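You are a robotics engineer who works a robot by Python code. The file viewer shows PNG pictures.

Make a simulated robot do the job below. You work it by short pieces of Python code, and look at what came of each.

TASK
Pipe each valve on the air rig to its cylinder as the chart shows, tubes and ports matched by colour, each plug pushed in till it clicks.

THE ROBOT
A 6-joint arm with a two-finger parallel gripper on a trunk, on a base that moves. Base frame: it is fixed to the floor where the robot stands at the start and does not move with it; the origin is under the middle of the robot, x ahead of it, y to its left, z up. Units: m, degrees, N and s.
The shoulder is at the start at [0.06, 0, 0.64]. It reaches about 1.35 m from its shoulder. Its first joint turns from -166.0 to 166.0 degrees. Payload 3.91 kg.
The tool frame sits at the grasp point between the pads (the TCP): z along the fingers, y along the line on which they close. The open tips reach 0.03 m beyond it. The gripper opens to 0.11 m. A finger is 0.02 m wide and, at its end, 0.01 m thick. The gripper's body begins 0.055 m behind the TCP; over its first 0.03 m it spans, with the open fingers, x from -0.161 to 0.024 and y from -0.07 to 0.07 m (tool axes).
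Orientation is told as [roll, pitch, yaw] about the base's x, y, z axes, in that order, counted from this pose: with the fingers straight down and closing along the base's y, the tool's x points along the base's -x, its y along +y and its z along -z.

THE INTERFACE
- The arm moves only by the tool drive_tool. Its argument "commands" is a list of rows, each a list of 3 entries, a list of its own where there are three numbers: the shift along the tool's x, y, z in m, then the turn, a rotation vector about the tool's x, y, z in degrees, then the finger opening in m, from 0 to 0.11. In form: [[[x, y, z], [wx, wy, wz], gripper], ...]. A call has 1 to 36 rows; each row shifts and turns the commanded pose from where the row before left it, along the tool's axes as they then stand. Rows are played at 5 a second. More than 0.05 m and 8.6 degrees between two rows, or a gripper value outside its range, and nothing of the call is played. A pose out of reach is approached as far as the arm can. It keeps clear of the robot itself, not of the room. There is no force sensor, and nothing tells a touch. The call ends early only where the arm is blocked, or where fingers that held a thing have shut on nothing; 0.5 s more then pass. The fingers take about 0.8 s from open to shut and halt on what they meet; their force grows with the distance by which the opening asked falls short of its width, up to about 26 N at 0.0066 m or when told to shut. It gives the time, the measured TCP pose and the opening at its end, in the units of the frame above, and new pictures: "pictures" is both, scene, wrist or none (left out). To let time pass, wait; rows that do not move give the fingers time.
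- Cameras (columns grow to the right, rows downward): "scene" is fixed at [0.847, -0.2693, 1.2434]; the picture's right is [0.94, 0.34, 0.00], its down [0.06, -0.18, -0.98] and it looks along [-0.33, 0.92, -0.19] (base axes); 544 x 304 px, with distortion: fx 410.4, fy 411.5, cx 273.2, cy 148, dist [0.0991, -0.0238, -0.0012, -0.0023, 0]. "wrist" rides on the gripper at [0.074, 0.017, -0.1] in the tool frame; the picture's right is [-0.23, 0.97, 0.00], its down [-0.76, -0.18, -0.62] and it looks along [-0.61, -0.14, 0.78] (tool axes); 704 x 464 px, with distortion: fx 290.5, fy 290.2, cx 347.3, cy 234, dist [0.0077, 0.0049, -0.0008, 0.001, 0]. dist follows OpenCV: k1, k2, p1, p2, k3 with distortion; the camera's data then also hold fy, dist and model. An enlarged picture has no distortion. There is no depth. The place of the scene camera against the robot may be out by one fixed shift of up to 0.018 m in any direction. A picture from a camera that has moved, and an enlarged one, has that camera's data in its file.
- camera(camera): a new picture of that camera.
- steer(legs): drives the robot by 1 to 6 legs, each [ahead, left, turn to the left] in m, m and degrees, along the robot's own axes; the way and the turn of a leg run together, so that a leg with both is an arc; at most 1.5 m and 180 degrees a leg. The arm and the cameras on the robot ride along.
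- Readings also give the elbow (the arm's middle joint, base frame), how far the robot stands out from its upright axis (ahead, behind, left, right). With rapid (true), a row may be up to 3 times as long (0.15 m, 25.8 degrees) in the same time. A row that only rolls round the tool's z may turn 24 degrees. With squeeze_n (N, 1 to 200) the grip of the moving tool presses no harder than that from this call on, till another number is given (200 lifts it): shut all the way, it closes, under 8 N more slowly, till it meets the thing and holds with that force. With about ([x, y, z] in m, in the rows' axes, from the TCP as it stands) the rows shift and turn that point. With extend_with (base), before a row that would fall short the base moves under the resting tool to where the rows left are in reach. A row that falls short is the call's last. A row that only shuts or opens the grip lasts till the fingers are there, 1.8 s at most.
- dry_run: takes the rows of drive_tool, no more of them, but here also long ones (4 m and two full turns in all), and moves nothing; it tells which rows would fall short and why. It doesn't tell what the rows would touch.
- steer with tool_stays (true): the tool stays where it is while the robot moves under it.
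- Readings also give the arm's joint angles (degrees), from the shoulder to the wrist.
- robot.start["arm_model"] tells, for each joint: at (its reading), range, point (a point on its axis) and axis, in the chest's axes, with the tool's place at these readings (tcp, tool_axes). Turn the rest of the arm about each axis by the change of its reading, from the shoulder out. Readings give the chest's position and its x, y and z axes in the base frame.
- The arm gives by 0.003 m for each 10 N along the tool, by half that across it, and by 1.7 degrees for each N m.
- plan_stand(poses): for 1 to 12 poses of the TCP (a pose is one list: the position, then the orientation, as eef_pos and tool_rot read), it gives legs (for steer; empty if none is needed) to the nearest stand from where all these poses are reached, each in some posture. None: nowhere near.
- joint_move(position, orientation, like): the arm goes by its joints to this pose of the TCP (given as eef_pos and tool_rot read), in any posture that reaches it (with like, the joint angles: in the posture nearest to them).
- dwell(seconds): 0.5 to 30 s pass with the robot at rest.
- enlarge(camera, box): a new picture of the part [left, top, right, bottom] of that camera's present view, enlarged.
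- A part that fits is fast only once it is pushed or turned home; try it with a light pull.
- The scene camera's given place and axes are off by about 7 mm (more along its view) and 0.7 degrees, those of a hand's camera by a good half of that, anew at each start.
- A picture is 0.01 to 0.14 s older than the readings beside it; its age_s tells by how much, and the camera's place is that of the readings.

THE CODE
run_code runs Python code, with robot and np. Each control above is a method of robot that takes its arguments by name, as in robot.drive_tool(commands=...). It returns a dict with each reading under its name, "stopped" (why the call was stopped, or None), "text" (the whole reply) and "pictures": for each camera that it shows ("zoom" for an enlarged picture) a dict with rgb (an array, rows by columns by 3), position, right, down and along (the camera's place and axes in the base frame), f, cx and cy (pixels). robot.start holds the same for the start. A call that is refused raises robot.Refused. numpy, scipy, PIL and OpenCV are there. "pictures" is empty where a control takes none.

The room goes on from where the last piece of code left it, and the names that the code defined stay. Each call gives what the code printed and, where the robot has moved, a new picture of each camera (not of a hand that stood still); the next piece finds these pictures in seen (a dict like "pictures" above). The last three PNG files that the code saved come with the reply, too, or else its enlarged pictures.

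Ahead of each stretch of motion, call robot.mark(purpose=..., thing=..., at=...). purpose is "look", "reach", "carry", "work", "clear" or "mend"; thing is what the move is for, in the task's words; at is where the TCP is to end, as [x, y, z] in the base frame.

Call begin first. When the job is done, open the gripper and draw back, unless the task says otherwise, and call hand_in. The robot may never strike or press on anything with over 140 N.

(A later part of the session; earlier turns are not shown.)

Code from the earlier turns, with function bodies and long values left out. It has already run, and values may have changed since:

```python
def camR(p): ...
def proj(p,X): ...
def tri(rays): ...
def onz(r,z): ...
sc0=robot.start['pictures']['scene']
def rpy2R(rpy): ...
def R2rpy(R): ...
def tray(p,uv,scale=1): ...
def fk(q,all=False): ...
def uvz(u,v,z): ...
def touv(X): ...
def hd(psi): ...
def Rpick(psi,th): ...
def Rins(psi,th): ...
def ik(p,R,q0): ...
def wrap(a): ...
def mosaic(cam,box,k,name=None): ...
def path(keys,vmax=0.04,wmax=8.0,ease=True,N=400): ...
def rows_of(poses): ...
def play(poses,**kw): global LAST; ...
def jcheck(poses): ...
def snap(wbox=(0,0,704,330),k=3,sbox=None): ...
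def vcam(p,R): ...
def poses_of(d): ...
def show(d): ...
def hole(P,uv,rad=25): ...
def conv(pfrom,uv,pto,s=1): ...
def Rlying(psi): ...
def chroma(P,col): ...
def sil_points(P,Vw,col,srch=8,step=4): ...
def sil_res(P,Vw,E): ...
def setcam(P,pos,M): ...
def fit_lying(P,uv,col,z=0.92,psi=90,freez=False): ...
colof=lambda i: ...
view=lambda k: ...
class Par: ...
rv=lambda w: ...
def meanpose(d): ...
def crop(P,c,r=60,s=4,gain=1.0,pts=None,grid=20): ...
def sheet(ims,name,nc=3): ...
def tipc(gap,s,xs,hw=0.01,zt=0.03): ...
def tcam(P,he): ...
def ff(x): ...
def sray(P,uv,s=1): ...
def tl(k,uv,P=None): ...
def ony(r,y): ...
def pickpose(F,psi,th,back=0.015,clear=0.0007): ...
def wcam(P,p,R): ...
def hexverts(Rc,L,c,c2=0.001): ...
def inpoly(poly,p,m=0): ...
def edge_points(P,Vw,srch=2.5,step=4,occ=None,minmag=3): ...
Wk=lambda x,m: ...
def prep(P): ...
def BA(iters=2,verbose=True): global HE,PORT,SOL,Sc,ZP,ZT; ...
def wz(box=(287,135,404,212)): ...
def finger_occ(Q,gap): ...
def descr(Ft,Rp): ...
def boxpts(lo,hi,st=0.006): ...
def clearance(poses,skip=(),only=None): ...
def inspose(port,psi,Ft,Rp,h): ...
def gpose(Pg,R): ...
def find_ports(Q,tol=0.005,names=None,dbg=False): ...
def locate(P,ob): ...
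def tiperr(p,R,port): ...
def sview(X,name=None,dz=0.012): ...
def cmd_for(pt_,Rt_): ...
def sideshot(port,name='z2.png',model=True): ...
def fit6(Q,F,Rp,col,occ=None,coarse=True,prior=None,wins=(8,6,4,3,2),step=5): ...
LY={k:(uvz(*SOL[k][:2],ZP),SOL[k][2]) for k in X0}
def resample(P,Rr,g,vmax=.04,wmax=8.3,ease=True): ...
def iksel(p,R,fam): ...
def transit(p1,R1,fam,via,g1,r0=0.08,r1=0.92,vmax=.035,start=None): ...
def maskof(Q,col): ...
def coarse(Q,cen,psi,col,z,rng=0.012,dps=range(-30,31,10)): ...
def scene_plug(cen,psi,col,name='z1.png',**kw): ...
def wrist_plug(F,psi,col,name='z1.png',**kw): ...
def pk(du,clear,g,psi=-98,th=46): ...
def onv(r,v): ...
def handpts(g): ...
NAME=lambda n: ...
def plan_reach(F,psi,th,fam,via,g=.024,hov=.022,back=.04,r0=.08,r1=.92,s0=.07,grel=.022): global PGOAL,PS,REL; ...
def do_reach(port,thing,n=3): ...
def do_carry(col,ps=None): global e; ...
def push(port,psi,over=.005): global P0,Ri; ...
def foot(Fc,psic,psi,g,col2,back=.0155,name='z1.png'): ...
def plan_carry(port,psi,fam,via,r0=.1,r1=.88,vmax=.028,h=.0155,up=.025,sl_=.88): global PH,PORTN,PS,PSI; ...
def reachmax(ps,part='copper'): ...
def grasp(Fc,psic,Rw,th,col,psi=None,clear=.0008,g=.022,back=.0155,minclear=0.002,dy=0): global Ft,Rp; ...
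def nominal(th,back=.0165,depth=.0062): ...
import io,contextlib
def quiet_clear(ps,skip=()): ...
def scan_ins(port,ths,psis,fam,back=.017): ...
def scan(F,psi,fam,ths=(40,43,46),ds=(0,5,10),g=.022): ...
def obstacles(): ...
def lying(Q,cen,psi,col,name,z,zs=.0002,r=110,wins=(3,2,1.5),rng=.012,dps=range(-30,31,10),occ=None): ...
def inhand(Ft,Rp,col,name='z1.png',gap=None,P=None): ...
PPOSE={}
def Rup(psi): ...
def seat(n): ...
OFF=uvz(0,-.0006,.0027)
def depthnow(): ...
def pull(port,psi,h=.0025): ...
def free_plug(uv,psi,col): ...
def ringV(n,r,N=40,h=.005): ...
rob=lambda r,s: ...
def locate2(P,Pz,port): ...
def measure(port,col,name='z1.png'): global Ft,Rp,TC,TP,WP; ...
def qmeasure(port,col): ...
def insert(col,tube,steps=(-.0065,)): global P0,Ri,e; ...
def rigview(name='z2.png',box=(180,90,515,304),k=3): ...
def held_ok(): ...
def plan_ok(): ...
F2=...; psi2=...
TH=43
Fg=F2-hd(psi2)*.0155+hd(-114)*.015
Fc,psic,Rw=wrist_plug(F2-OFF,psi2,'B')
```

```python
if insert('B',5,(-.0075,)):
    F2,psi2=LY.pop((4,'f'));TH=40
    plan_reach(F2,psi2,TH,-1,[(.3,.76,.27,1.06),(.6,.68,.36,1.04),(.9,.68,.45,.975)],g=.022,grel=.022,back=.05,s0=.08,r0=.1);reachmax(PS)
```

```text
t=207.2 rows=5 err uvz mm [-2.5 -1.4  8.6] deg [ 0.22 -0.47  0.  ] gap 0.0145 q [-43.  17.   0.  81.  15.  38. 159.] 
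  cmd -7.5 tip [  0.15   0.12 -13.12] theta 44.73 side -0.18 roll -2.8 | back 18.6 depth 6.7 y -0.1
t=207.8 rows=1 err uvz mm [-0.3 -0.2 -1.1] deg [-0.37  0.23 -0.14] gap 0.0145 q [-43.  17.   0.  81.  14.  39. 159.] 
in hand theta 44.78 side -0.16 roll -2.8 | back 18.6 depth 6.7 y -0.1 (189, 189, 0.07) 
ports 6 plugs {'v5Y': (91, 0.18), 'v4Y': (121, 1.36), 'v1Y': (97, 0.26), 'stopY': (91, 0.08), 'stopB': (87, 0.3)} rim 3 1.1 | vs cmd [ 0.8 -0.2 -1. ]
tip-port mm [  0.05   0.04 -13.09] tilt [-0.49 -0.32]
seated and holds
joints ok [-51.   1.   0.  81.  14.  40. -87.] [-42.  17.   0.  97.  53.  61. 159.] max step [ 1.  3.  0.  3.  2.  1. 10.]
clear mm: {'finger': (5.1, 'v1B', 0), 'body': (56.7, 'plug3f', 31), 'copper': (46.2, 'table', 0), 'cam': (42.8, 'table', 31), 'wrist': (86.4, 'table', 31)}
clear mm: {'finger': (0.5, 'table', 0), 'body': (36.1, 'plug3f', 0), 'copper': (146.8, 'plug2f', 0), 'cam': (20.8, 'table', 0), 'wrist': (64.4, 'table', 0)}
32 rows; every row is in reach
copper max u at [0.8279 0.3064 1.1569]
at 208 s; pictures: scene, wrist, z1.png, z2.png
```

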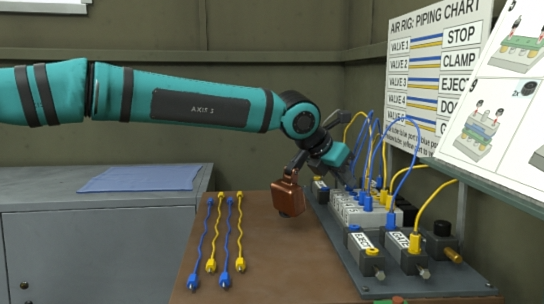

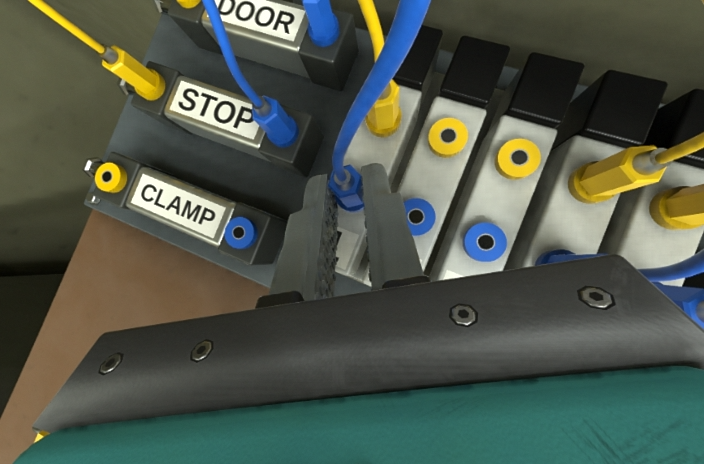

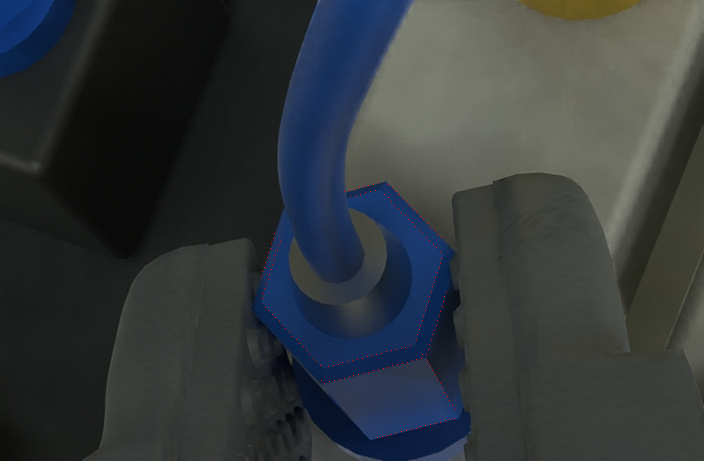

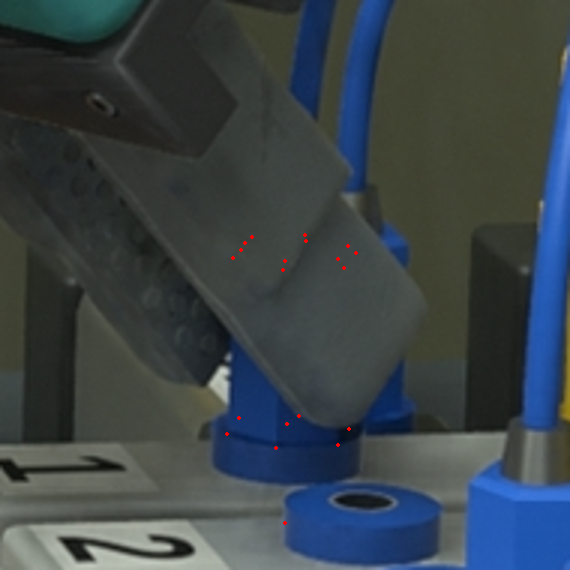

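```python
do_reach('v1B','yellow tube, far plug')
Fc,psic,Rw=wrist_plug(F2-OFF,psi2,'Y','z3.png');rigview();foot(Fc,psic,psic,.022,'B')
print({n:round(float(np.degrees(np.arctan2(*touv(v[1][:,0])[1::-1]))),1) for n,v in PPOSE.items()})
```

```text
t=209.6 rows=5 err uvz mm [-0.6 -1.5  1.8] deg [ 0.23 -0.09 -0.01] gap 0.0216 q [-43.  10.   0.  85.  14.  42. 158.] 
t=215.9 rows=29 err uvz mm [-1.1 -1.3  2.2] deg [ 0.2  -0.07  0.05] gap 0.0216 q [-51.  10.   0.  97.  53.  59. -87.] 
plug [0.681  0.4663 0.9202] psi 89.2 pitch -0.0 roll 0.0 (367, 374, 0.08) tries 1
h -0.005 a -0.003 []
h -0.005 a 0.003 []
h -0.003 a -0.003 []
h -0.003 a 0.003 []
{'v5Y': -1.9, 'gateY': 14.7, 'gateB': 18.5, 'v5B': -2.7, 'v4Y': 24.2, 'doorY': -20.1}
at 216 s; pictures: scene, wrist, z3.png, z2.png, z1.png
```

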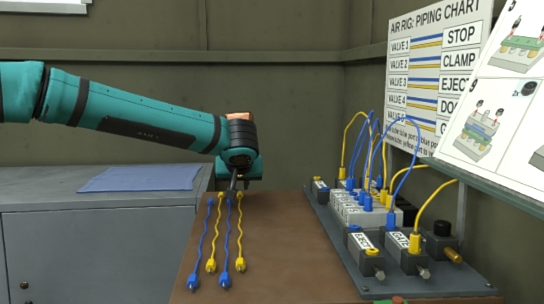

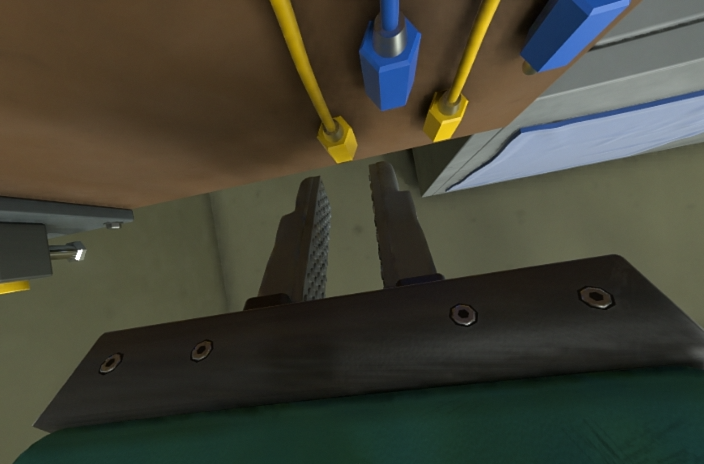

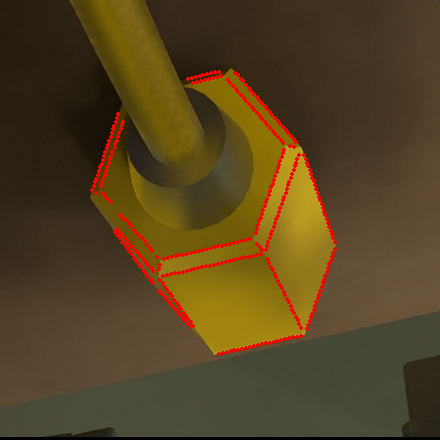

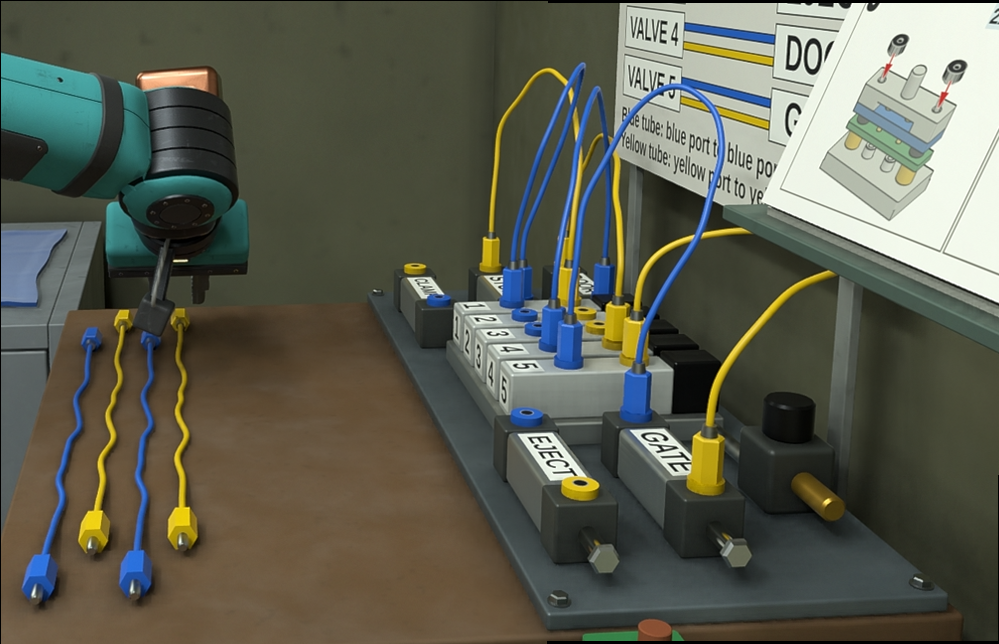

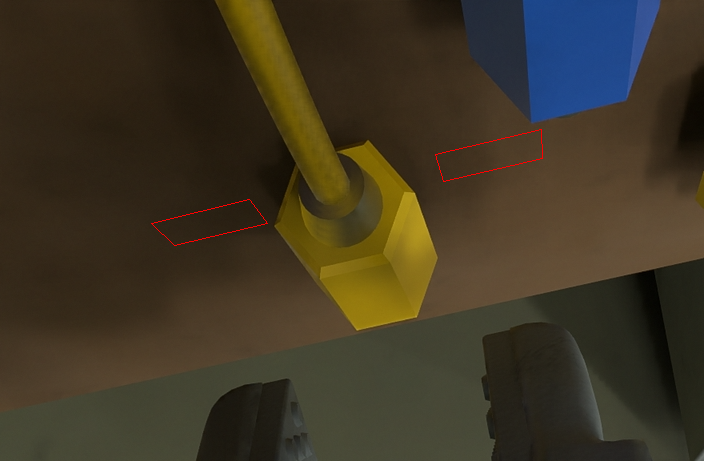

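```python
if grasp(Fc,psic,Rw,40,'Y') and held_ok():
    plan_carry('clampY',-25,-1,[(.22,.71,.43,.985),(.6,.82,.425,1.035)],r0=.08,r1=.8,up=.02)
    if plan_ok(): do_carry('Y')
```

```text
clear mm: {'finger': (4.3, 'table', 0), 'body': (39.7, 'plug3f', 0), 'copper': (150.5, 'plug2f', 0), 'cam': (24.5, 'table', 0), 'wrist': (68.1, 'table', 0)}
t=217.4 rows=5 err uvz mm [-0.6 -0.6  2.2] deg [0.2  0.06 0.2 ] gap 0.0146 q [-51.  11.   0.  98.  54.  58. -89.] 
in hand theta 39.95 side 0.12 roll -0.2 | back 16.2 depth 6.0 y -0.1 (211, 215, 0.05) 
joints ok [ -63.   11.    0.   58.  -37.   58. -112.] [-50.  30.   0.  97.  54.  78. -86.] max step [1. 2. 0. 4. 8. 3. 3.]
clear mm: {'finger': (14.1, 'table', 0), 'body': (50.5, 'plug3f', 0), 'copper': (48.6, 'table', 17), 'cam': (34.3, 'table', 0), 'wrist': (77.9, 'table', 0)}
clear mm: {'finger': (7.4, 'clamp', 0), 'body': (83.4, 'clamp', 0), 'copper': (33.1, 'table', 0), 'cam': (150.3, 'stopY', 0), 'wrist': (131.0, 'clamp', 0)}
18 rows; q end [ -63.   30.    0.   63.  -37.   71. -110.]
t=221.5 rows=18 err uvz mm [-0.6 -1.2  3.6] deg [ 0.15 -0.13  0.16] gap 0.0146 q [ -63.   29.    0.   61.  -37.   72. -111.] 
in hand theta 40.34 side -0.13 roll 0.1 | back 16.3 depth 6.0 y -0.1 (215, 217, 0.05) 
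ports 1 plugs {'stopY': (102, 0.13)} rim 13 1.8 | vs cmd [-0.7 -1.   2.7]
tip-port mm [-0.74 -0.13  3.49] tilt [-0.17  0.48]
at 221 s; pictures: scene, wrist, z1.png, z2.png, z3.png
```

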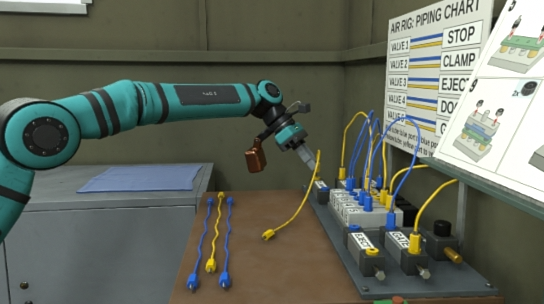

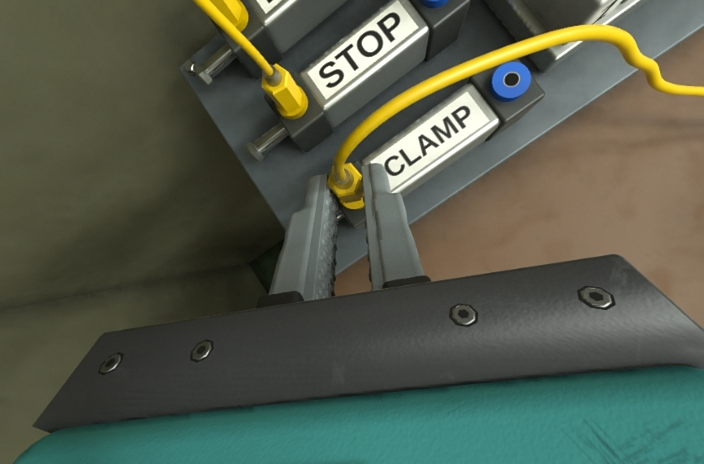

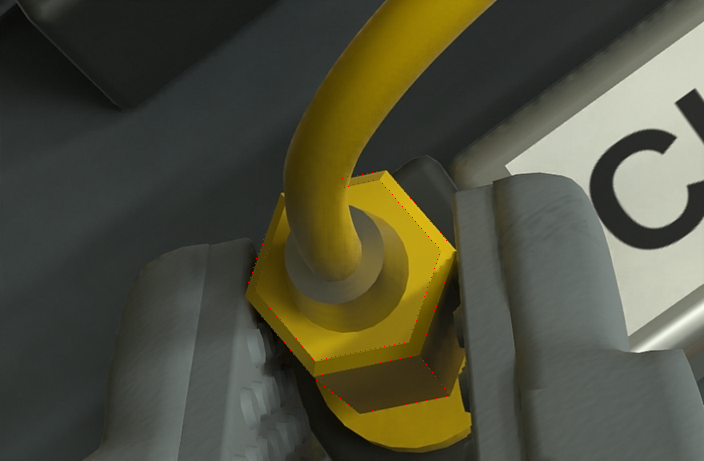

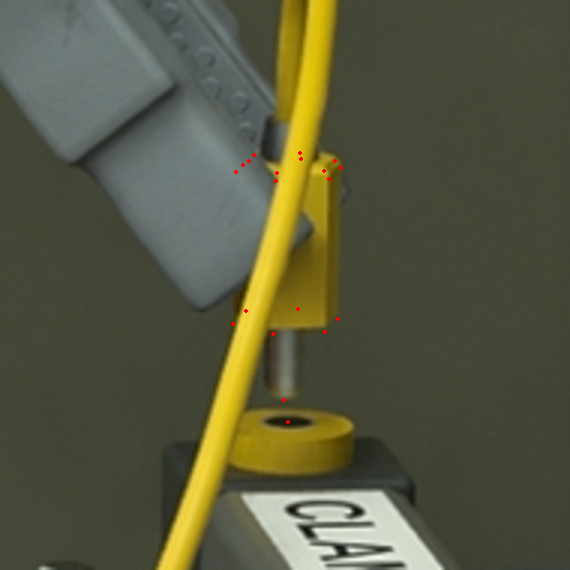

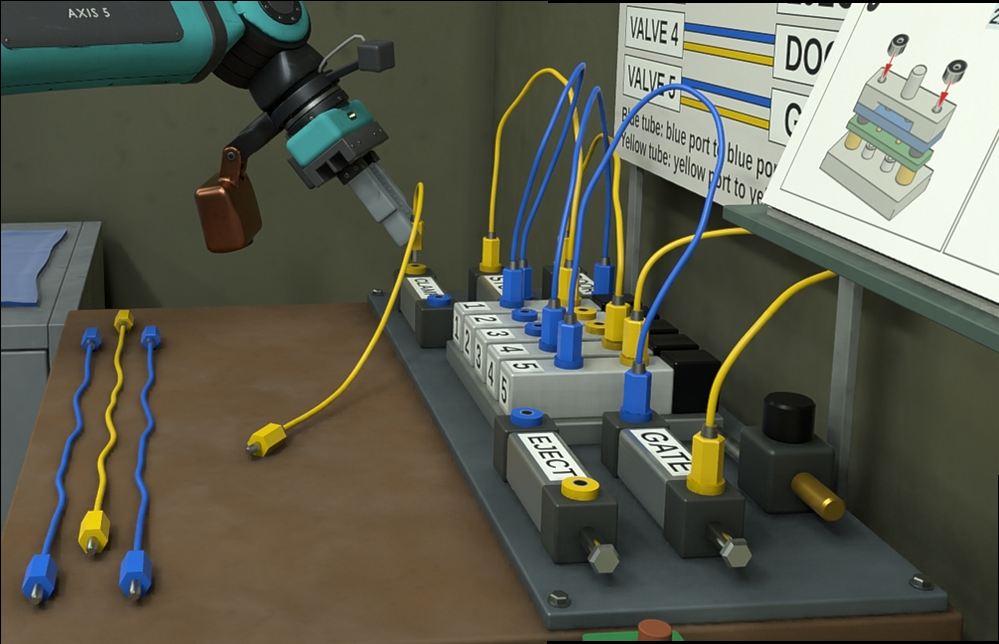

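```python
if insert('Y',4,(-.0075,)):
    LY.pop((4,'n'));cen=onz(sray(sc0,(269,234)),ZP);F2,psi2,_=scene_plug(cen,-122,'Y','z3.png');scan(F2,psi2,1,ths=(37,39),ds=(10,14,18));scan_ins('v2Y',(37,40),(26,30),1)
```

```text
t=222.8 rows=5 err uvz mm [-3.4  1.2 10.3] deg [ 0.   -0.77  0.11] gap 0.0146 q [ -63.   29.    0.   64.  -38.   70. -109.] 
  cmd -7.5 tip [  0.18   0.   -13.01] theta 40.46 side -0.10 roll 0.1 | back 16.3 depth 6.0 y -0.1
t=223.4 rows=1 err uvz mm [-1.1  0.3  0.6] deg [ 0.02 -0.01  0.04] gap 0.0146 q [ -63.   29.    0.   63.  -38.   71. -110.] 
in hand theta 40.50 side -0.08 roll 0.0 | back 16.3 depth 6.0 y -0.1 (222, 224, 0.04) 
ports 1 plugs {'stopY': (119, 0.11)} rim 18 3.0 | vs cmd [ 0.1 -1.2 -0.8]
tip-port mm [  0.07  -0.04 -13.09] tilt [-0.25 -0.06]
seated and holds
plug [0.7259 0.165  0.9223] psi -126.3 pitch -0.1 roll -0.4 (86, 88, 0.05) tries 1
37 -116 [ 78. -34. 118. 138.] finger:0(table) cam:13(table)
37 -112 [ 79. -36. 115. 135.] finger:0(table) cam:13(table)
37 -108 [ 81. -38. 113. 132.] finger:0(table) cam:13(table)
39 -116 [ 78. -32. 116. 138.] finger:0(table) cam:18(table)
39 -112 [ 79. -34. 114. 135.] finger:0(table) cam:18(table)
39 -108 [ 81. -36. 112. 132.] finger:0(table) cam:18(table)
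v2Y 37 26 [ 71.   8.  50. 166.] finger:6(v3Y)
v2Y 37 30 [ 71.  12.  51. 160.] finger:6(v3Y)
v2Y 40 26 [ 73.   9.  46. 165.] finger:5(v3Y)
v2Y 40 30 [ 73.  13.  47. 159.] finger:6(v3Y)
at 223 s; pictures: scene, wrist, z1.png, z2.png, z3.png
```

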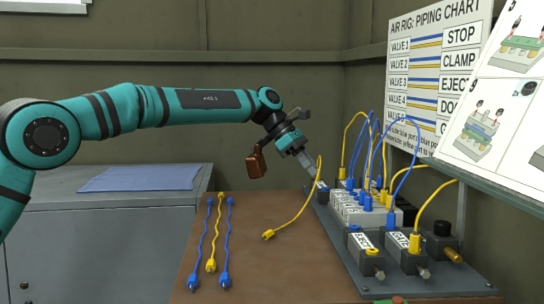

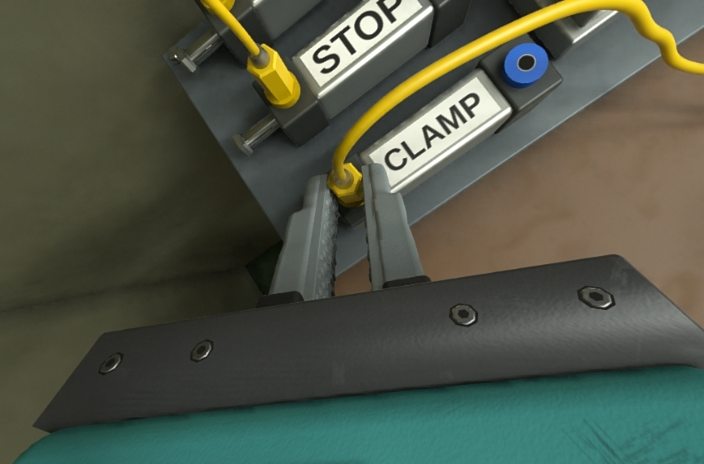

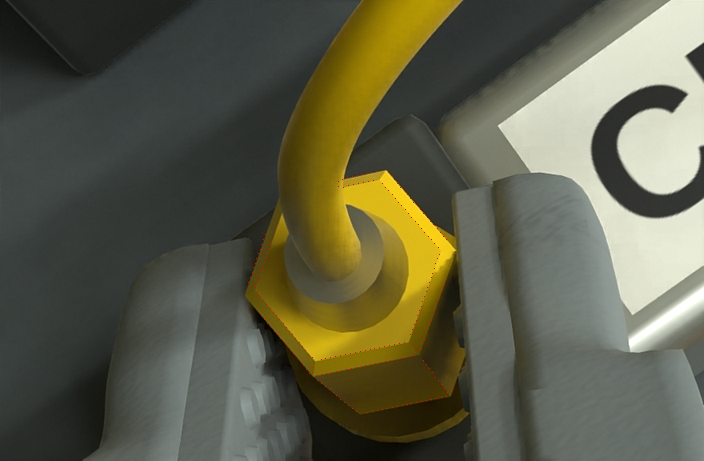

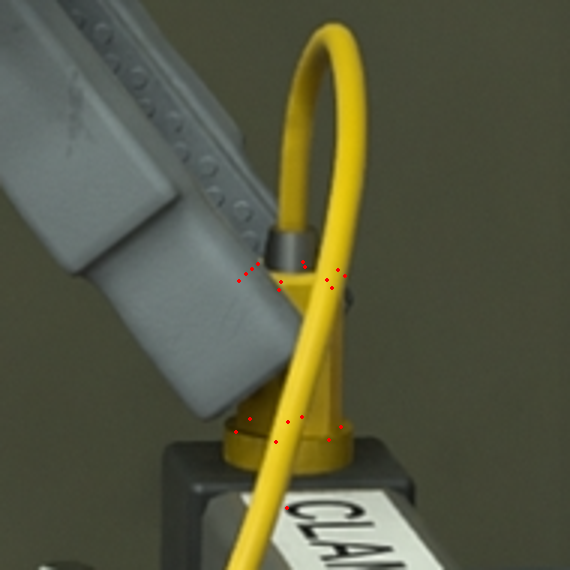

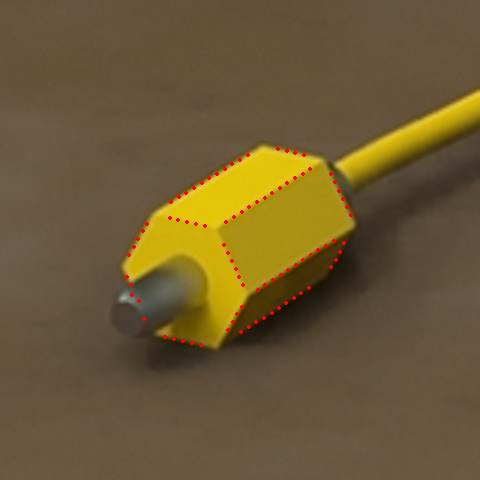

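```python
def reach_ok():
    with contextlib.redirect_stdout(io.StringIO()): a=jcheck(PS) and clearance([(a+OFF,b,c) for a,b,c in PS[1:]])>.004
    return a and robot.dry_run(commands=rows_of(PS[1::2]+[PS[-1]]))['text'].startswith('every row')
TH=40;Fg=F2-hd(psi2)*.0155+hd(-107)*.015
plan_reach(Fg,-107,TH,1,[(.3,.75,.44,1.04),(.6,.69,.28,1.02),(.9,.725,.18,.968)],g=.03,grel=.022,back=.045,s0=.08,r0=.1,r1=1,hov=.02);reachmax(PS)
if reach_ok():
    do_reach('clampY','yellow tube, free plug')
    Fc,psic,Rw=wrist_plug(F2-OFF,psi2,'Y');rigview()
```

```text
joints ok [ -69.   15.    0.   62.  -38.   73. -110.] [-52.  30.   0.  80. -36. 113. 131.] max step [1. 3. 0. 3. 0. 2. 9.]
clear mm: {'finger': (3.5, 'clampY', 0), 'body': (66.4, 'table', 33), 'copper': (46.7, 'table', 0), 'cam': (40.8, 'table', 33), 'wrist': (84.4, 'table', 33)}
clear mm: {'finger': (0.5, 'table', 0), 'body': (46.4, 'table', 0), 'copper': (158.4, 'valves', 0), 'cam': (20.8, 'table', 0), 'wrist': (64.4, 'table', 0)}
34 rows; every row is in reach
copper max u at [0.8571 0.2998 1.1211]
t=225.1 rows=5 err uvz mm [-1.2 -2.8  2.6] deg [ 0.02 -0.25 -0.06] gap 0.0214 q [ -66.   25.    0.   65.  -38.   76. -105.] 
t=231.8 rows=31 err uvz mm [-2.6 -0.4  1.6] deg [ 0.06 -0.15  0.15] gap 0.0297 q [-52.  22.   0.  80. -37. 112. 131.] 
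plug [0.7268 0.166  0.9201] psi -126.5 pitch 0.2 roll -0.2 (357, 363, 0.05) tries 1
at 232 s; pictures: scene, wrist, z1.png, z2.png
```

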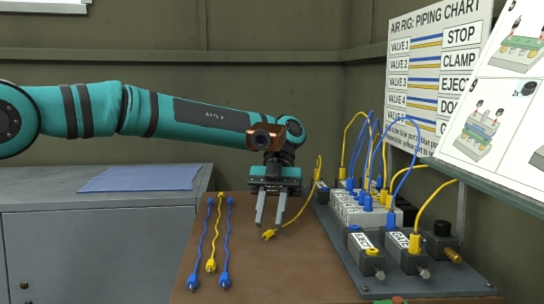

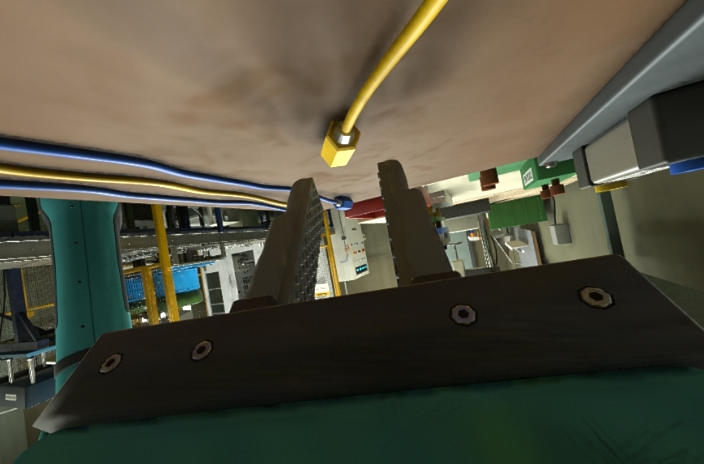

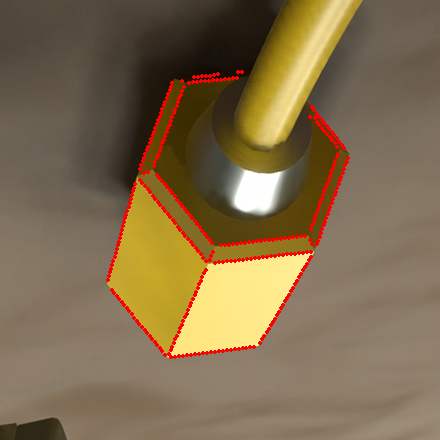

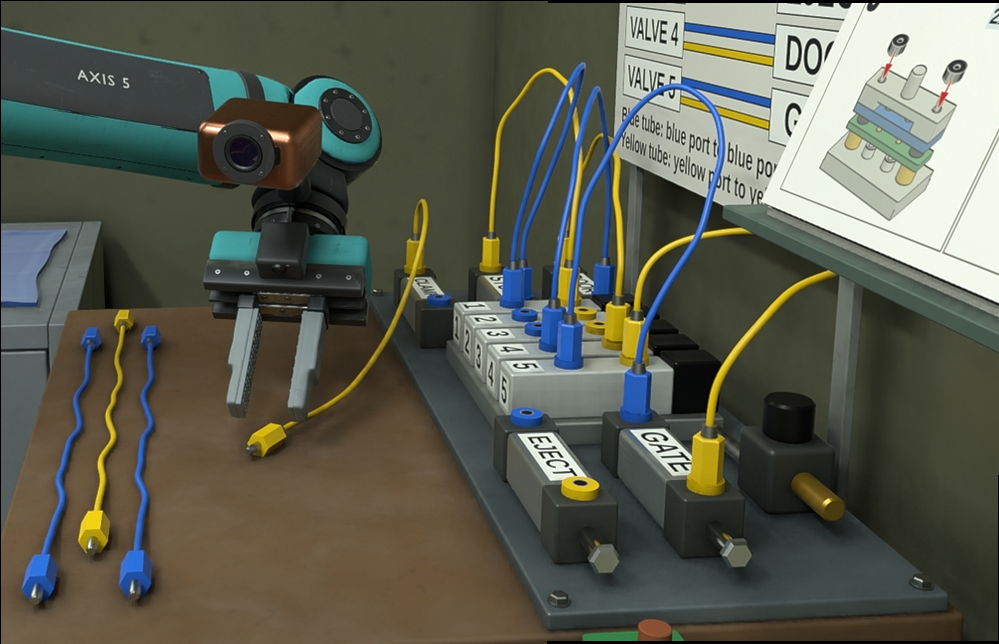

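```python
if grasp(Fc,psic,Rw,40,'Y',psi=-109,g=.03,back=.014) and held_ok():
    plan_carry('v2Y',27,1,[(.2,.745,.18,.98),(.55,.85,.215,1.04),(.75,.935,.243,1.036)],r0=.0,r1=.68,up=.016)
    if plan_ok(): do_carry('Y')
```

```text
clear mm: {'finger': (4.1, 'table', 0), 'body': (50.0, 'table', 0), 'copper': (160.2, 'valves', 0), 'cam': (24.4, 'table', 0), 'wrist': (68.0, 'table', 0)}
t=233.4 rows=5 err uvz mm [-0.4 -0.   1.5] deg [-0.   0.   0.2] gap 0.0145 q [-52.  23.   0.  81. -35. 112. 133.] 
in hand theta 41.44 side 1.46 roll -4.4 | back 16.3 depth 6.6 y -0.1 (198, 202, 0.05) 
joints ok [-51.  11.   0.  72. -35.  46. 133.] [-39.  23.   0.  83.  13. 112. 163.] max step [1. 3. 0. 4. 4. 7. 3.]
clear mm: {'finger': (11.1, 'v1Y', 18), 'body': (41.7, 'v4B', 18), 'copper': (37.2, 'valves', 18), 'cam': (37.5, 'table', 0), 'wrist': (80.6, 'table', 0)}
clear mm: {'finger': (4.2, 'v3Y', 0), 'body': (27.7, 'v4B', 0), 'copper': (36.4, 'valves', 0), 'cam': (76.3, 'chart', 0), 'wrist': (70.4, 'v4B', 0)}
19 rows; q end [-40.  22.   0.  75.  13.  44. 162.]
t=237.7 rows=19 err uvz mm [-0.9 -1.2  1.8] deg [ 0.   -0.08 -0.14] gap 0.0144 q [-40.  21.   0.  73.  12.  46. 163.] 
in hand theta 41.84 side 0.22 roll -5.0 | back 16.4 depth 6.6 y -0.1 (218, 220, 0.1) 
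ports 1 plugs {'v5Y': (96, 0.17), 'v4Y': (95, 1.71), 'doorY': (34, 1.27), 'doorB': (75, 0.4), 'v1Y': (59, 0.38), 'stopY': (109, 0.07), 'stopB': (39, 0.24), 'v1B': (59, 0.56), 'clampY': (124, 0.12)} rim 10 2.2 | vs cmd [-0.3 -1.5  1.8]
tip-port mm [-0.67 -0.46  2.64] tilt [-0.92  0.94]
at 238 s; pictures: scene, wrist, z1.png, z2.png, z3.png
```

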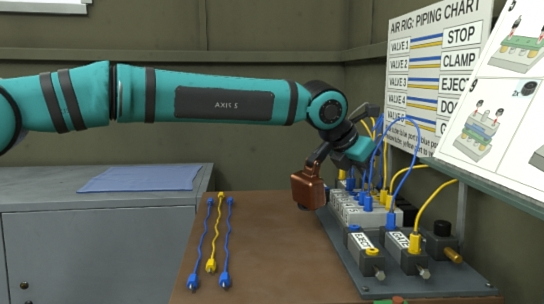

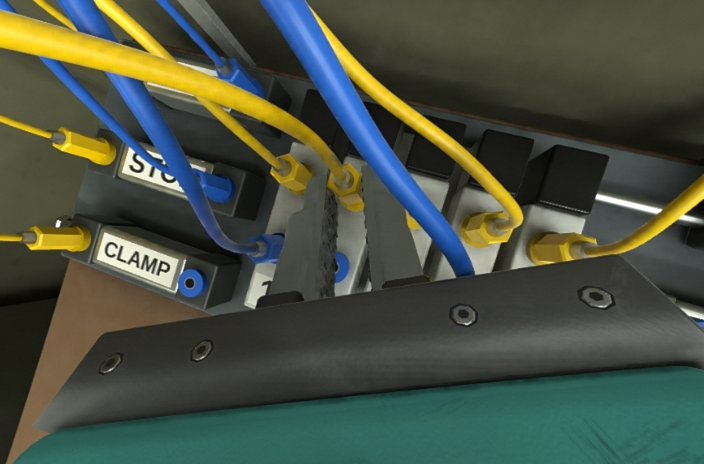

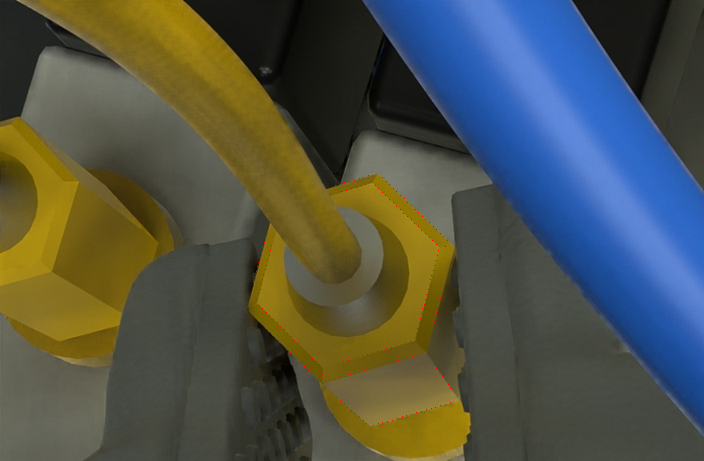

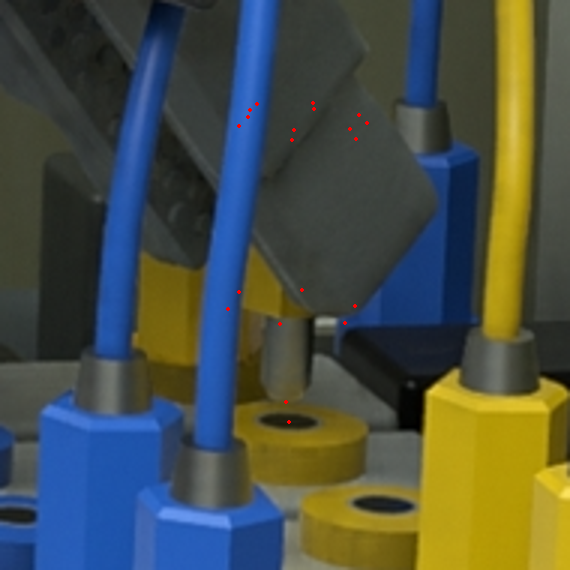

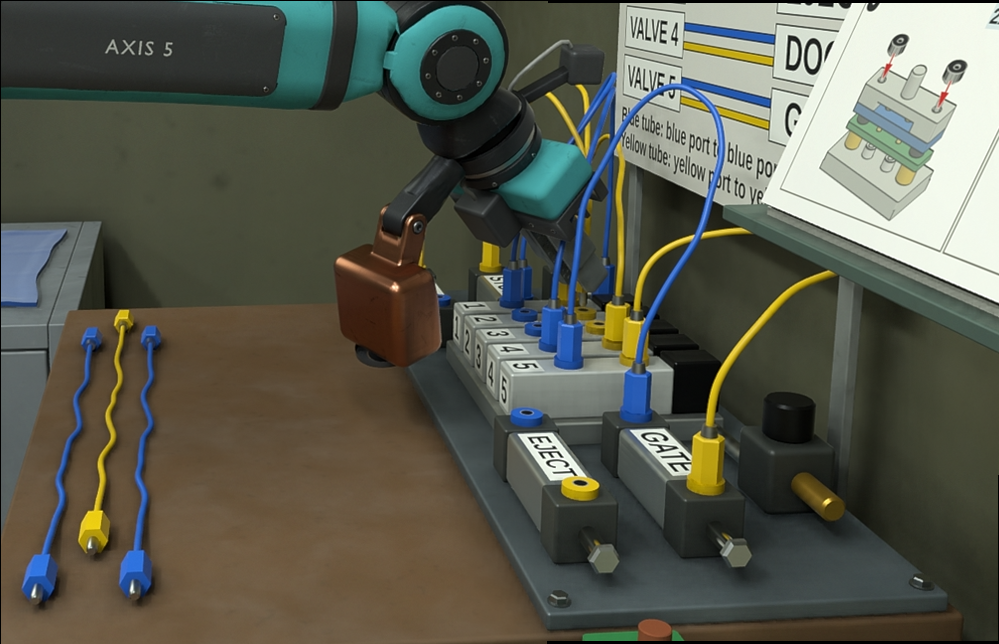

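```python
if insert('Y',4,(-.0075,)):
    F2,psi2=LY.pop((3,'f'));TH=40
    plan_reach(F2,psi2,TH,-1,[(.3,.77,.22,1.07),(.6,.665,.31,1.04),(.9,.655,.40,.975)],g=.022,grel=.021,back=.055,s0=.08,r0=.16);reachmax(PS)
```

```text
t=239.1 rows=5 err uvz mm [-2.6 -2.   8.5] deg [ 0.36 -0.34 -0.25] gap 0.0144 q [-40.  21.   0.  75.  12.  42. 163.] 
  cmd -7.5 tip [  0.07   0.12 -12.96] theta 41.86 side 0.22 roll -4.9 | back 16.3 depth 6.6 y -0.1
t=239.9 rows=1 err uvz mm [-0.3 -0.9 -1.2] deg [-0.07  0.35 -0.11] gap 0.0144 q [-40.  21.   0.  75.  11.  44. 163.] 
in hand theta 41.91 side 0.21 roll -5.0 | back 16.3 depth 6.6 y -0.1 (221, 221, 0.06) 
ports 2 plugs {'v5Y': (104, 0.15), 'v4Y': (44, 1.72), 'doorY': (68, 0.48), 'doorB': (99, 0.28), 'v1Y': (88, 0.45), 'stopY': (124, 0.08), 'stopB': (91, 0.28), 'v1B': (81, 0.41), 'clampY': (121, 0.12)} rim 4 2.5 | vs cmd [ 0.6 -1.1 -1.6]
tip-port mm [  0.     0.06 -13.  ] tilt [-0.44 -0.07]
seated and holds
joints ok [-48.  -1.   0.  75.  11.  44. -90.] [-39.  20.   0. 102.  54.  63. 163.] max step [1. 3. 0. 3. 2. 2. 9.]
clear mm: {'finger': (4.5, 'v2Y', 0), 'body': (44.1, 'v4B', 0), 'copper': (44.0, 'valves', 0), 'cam': (42.8, 'table', 34), 'wrist': (86.4, 'table', 34)}
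clear mm: {'finger': (0.5, 'table', 0), 'body': (46.4, 'table', 0), 'copper': (146.8, 'plug1f', 0), 'cam': (20.8, 'table', 0), 'wrist': (64.4, 'table', 0)}
35 rows; every row is in reach
copper max u at [0.8446 0.1598 0.9802]
at 240 s; pictures: scene, wrist, z1.png, z2.png
```

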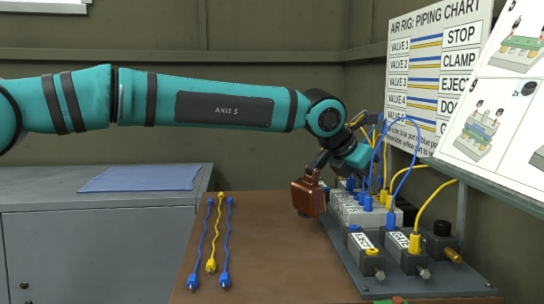

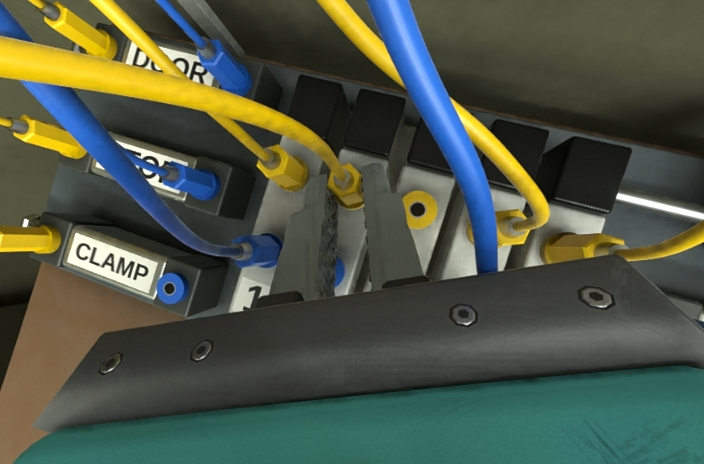

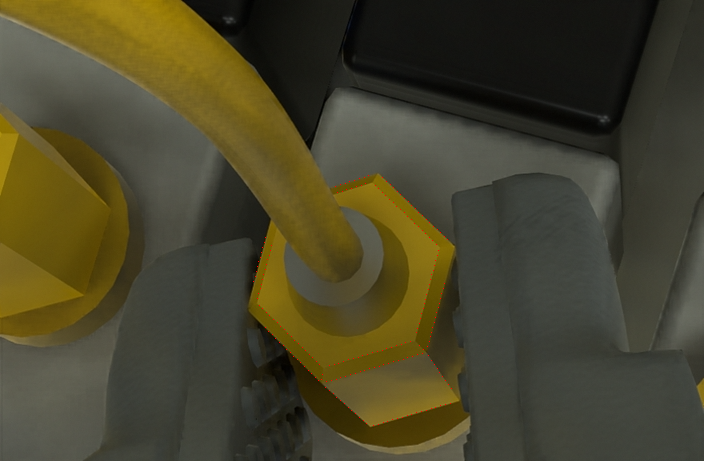

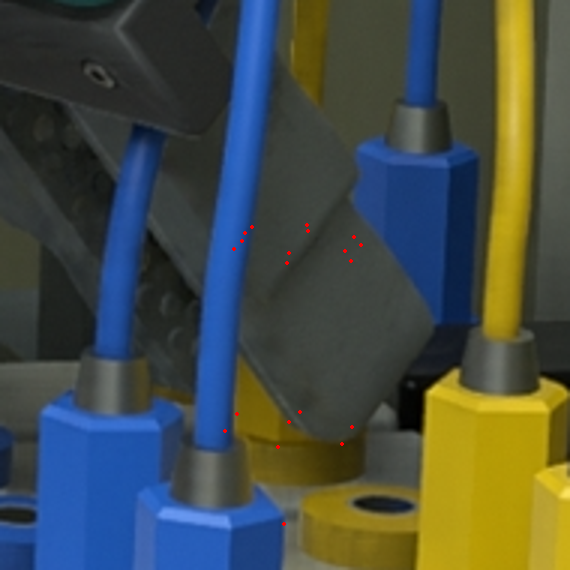

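```python
do_reach('v2Y','blue tube, far plug',n=4)
Fc,psic,Rw=wrist_plug(F2-OFF,psi2,'B','z3.png');rigview();foot(Fc,psic,psic,.022,'Y')
```

```text
t=241.9 rows=6 err uvz mm [-2.2 -1.1  1.1] deg [ 0.27 -0.16 -0.15] gap 0.0203 q [-40.  11.   0.  83.  12.  45. 163.] 
t=248.7 rows=31 err uvz mm [0.3 0.2 1.6] deg [ 0.    0.   -0.15] gap 0.0203 q [-48.   6.   0. 102.  54.  60. -90.] 
plug [0.6551 0.4169 0.9202] psi 89.5 pitch 0.2 roll 0.1 (371, 377, 0.09) tries 1
h -0.005 a -0.003 [(np.float64(24.5), np.float64(27.5))]
h -0.005 a 0.003 [(np.float64(24.0), np.float64(27.0))]
h -0.003 a -0.003 [(np.float64(24.0), np.float64(27.0))]
h -0.003 a 0.003 [(np.float64(23.5), np.float64(27.0))]
at 249 s; pictures: scene, wrist, z3.png, z2.png, z1.png
```

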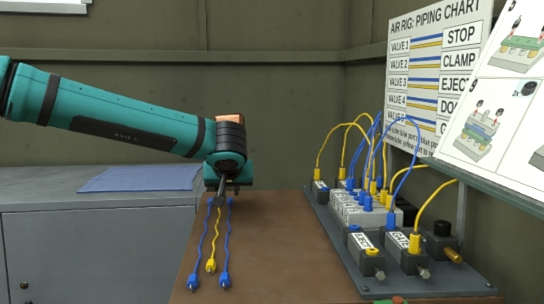

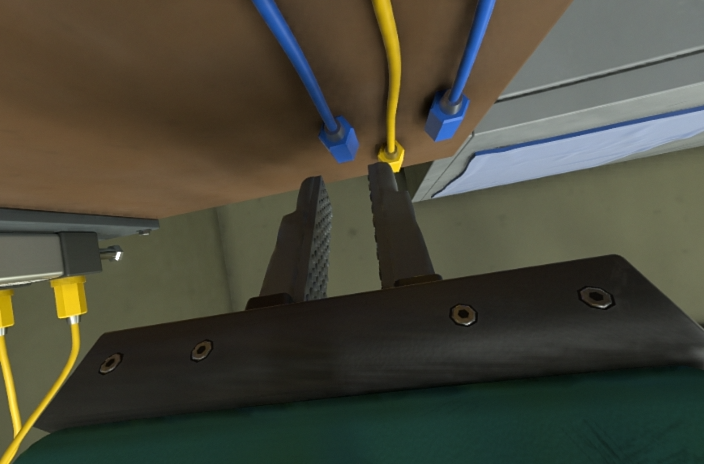

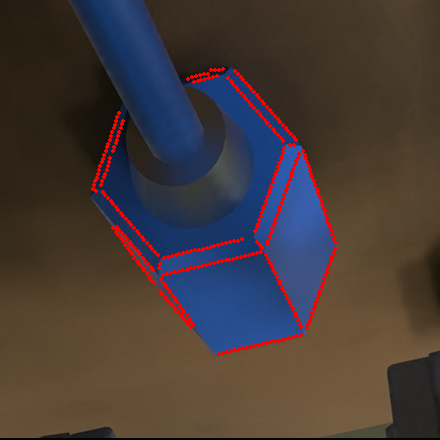

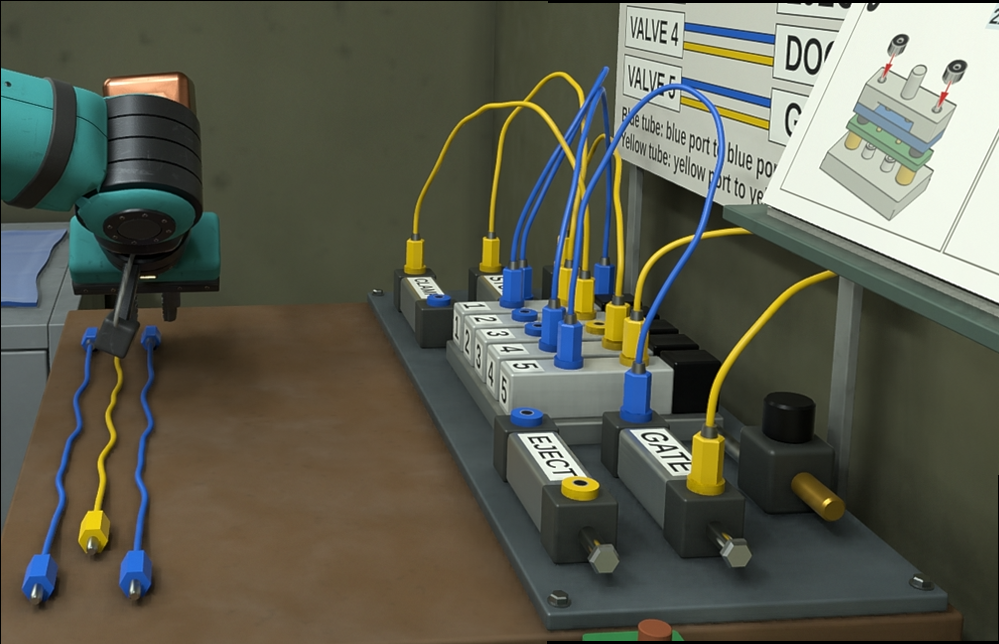

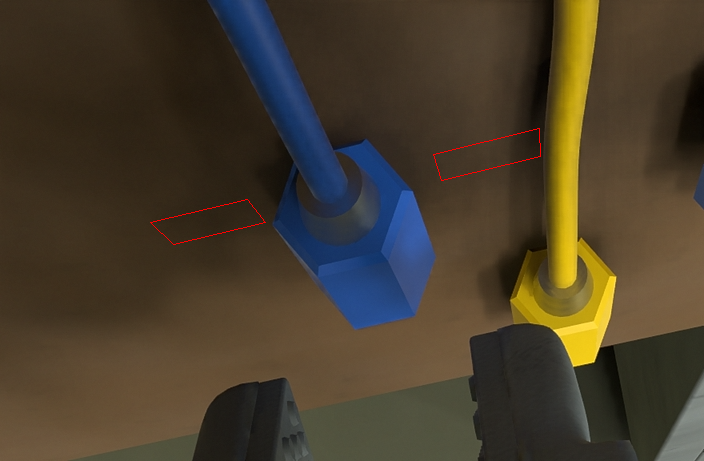

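```python
PORT['v4Y']=(PORT['v3Y']+PORT['v5Y'])/2;PORT['v4B']=(PORT['v3B']+PORT['v5B'])/2;PPOSE.pop('v4Y')
if grasp(Fc,psic,Rw,40,'B',dy=-.0005) and held_ok():
    plan_carry('clampB',-18,-1,[(.22,.69,.37,.985),(.6,.81,.335,1.035)],r0=.08,r1=.8,up=.02)
    if plan_ok(): do_carry('B')
```

```text
clear mm: {'finger': (4.3, 'table', 0), 'body': (50.2, 'table', 0), 'copper': (150.5, 'plug1f', 0), 'cam': (24.5, 'table', 0), 'wrist': (68.1, 'table', 0)}
t=250.5 rows=5 err uvz mm [-0.3 -1.   2.2] deg [-0.1   0.19  0.15] gap 0.0147 q [-48.   7.   0. 103.  55.  59. -92.] 
in hand theta 40.41 side -1.18 roll -0.4 | back 15.6 depth 6.4 y -0.1 (223, 224, 0.05) 
joints ok [ -57.    7.    0.   72.  -35.   60. -121.] [-46.  22.   0. 102.  54.  72. -90.] max step [1. 2. 0. 4. 7. 3. 3.]
clear mm: {'finger': (13.2, 'table', 0), 'body': (59.1, 'table', 0), 'copper': (45.3, 'table', 18), 'cam': (33.5, 'table', 0), 'wrist': (77.0, 'table', 0)}
clear mm: {'finger': (6.2, 'clamp', 0), 'body': (61.6, 'clampY', 0), 'copper': (29.8, 'table', 0), 'cam': (133.2, 'v1B', 0), 'wrist': (110.4, 'clampY', 0)}
19 rows; q end [ -57.   22.    0.   76.  -36.   60. -118.]
t=254.8 rows=19 err uvz mm [ 0.2 -0.   3.1] deg [ 0.18 -0.06 -0.04] gap 0.0146 q [ -57.   21.    0.   74.  -35.   62. -120.] 
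in hand theta 40.77 side -0.55 roll -0.2 | back 15.6 depth 6.4 y -0.1 (223, 226, 0.05) 
ports 0 plugs {'doorY': (147, 0.38), 'stopY': (124, 0.09), 'stopB': (108, 0.09), 'v1B': (137, 0.28), 'clampY': (75, 0.11)} rim 4 3.0 | vs cmd [ 0.3 -1.3  3.5]
tip-port mm [-0.02 -0.84  4.28] tilt [-0.6  -0.33]
at 255 s; pictures: scene, wrist, z1.png, z2.png, z3.png
```

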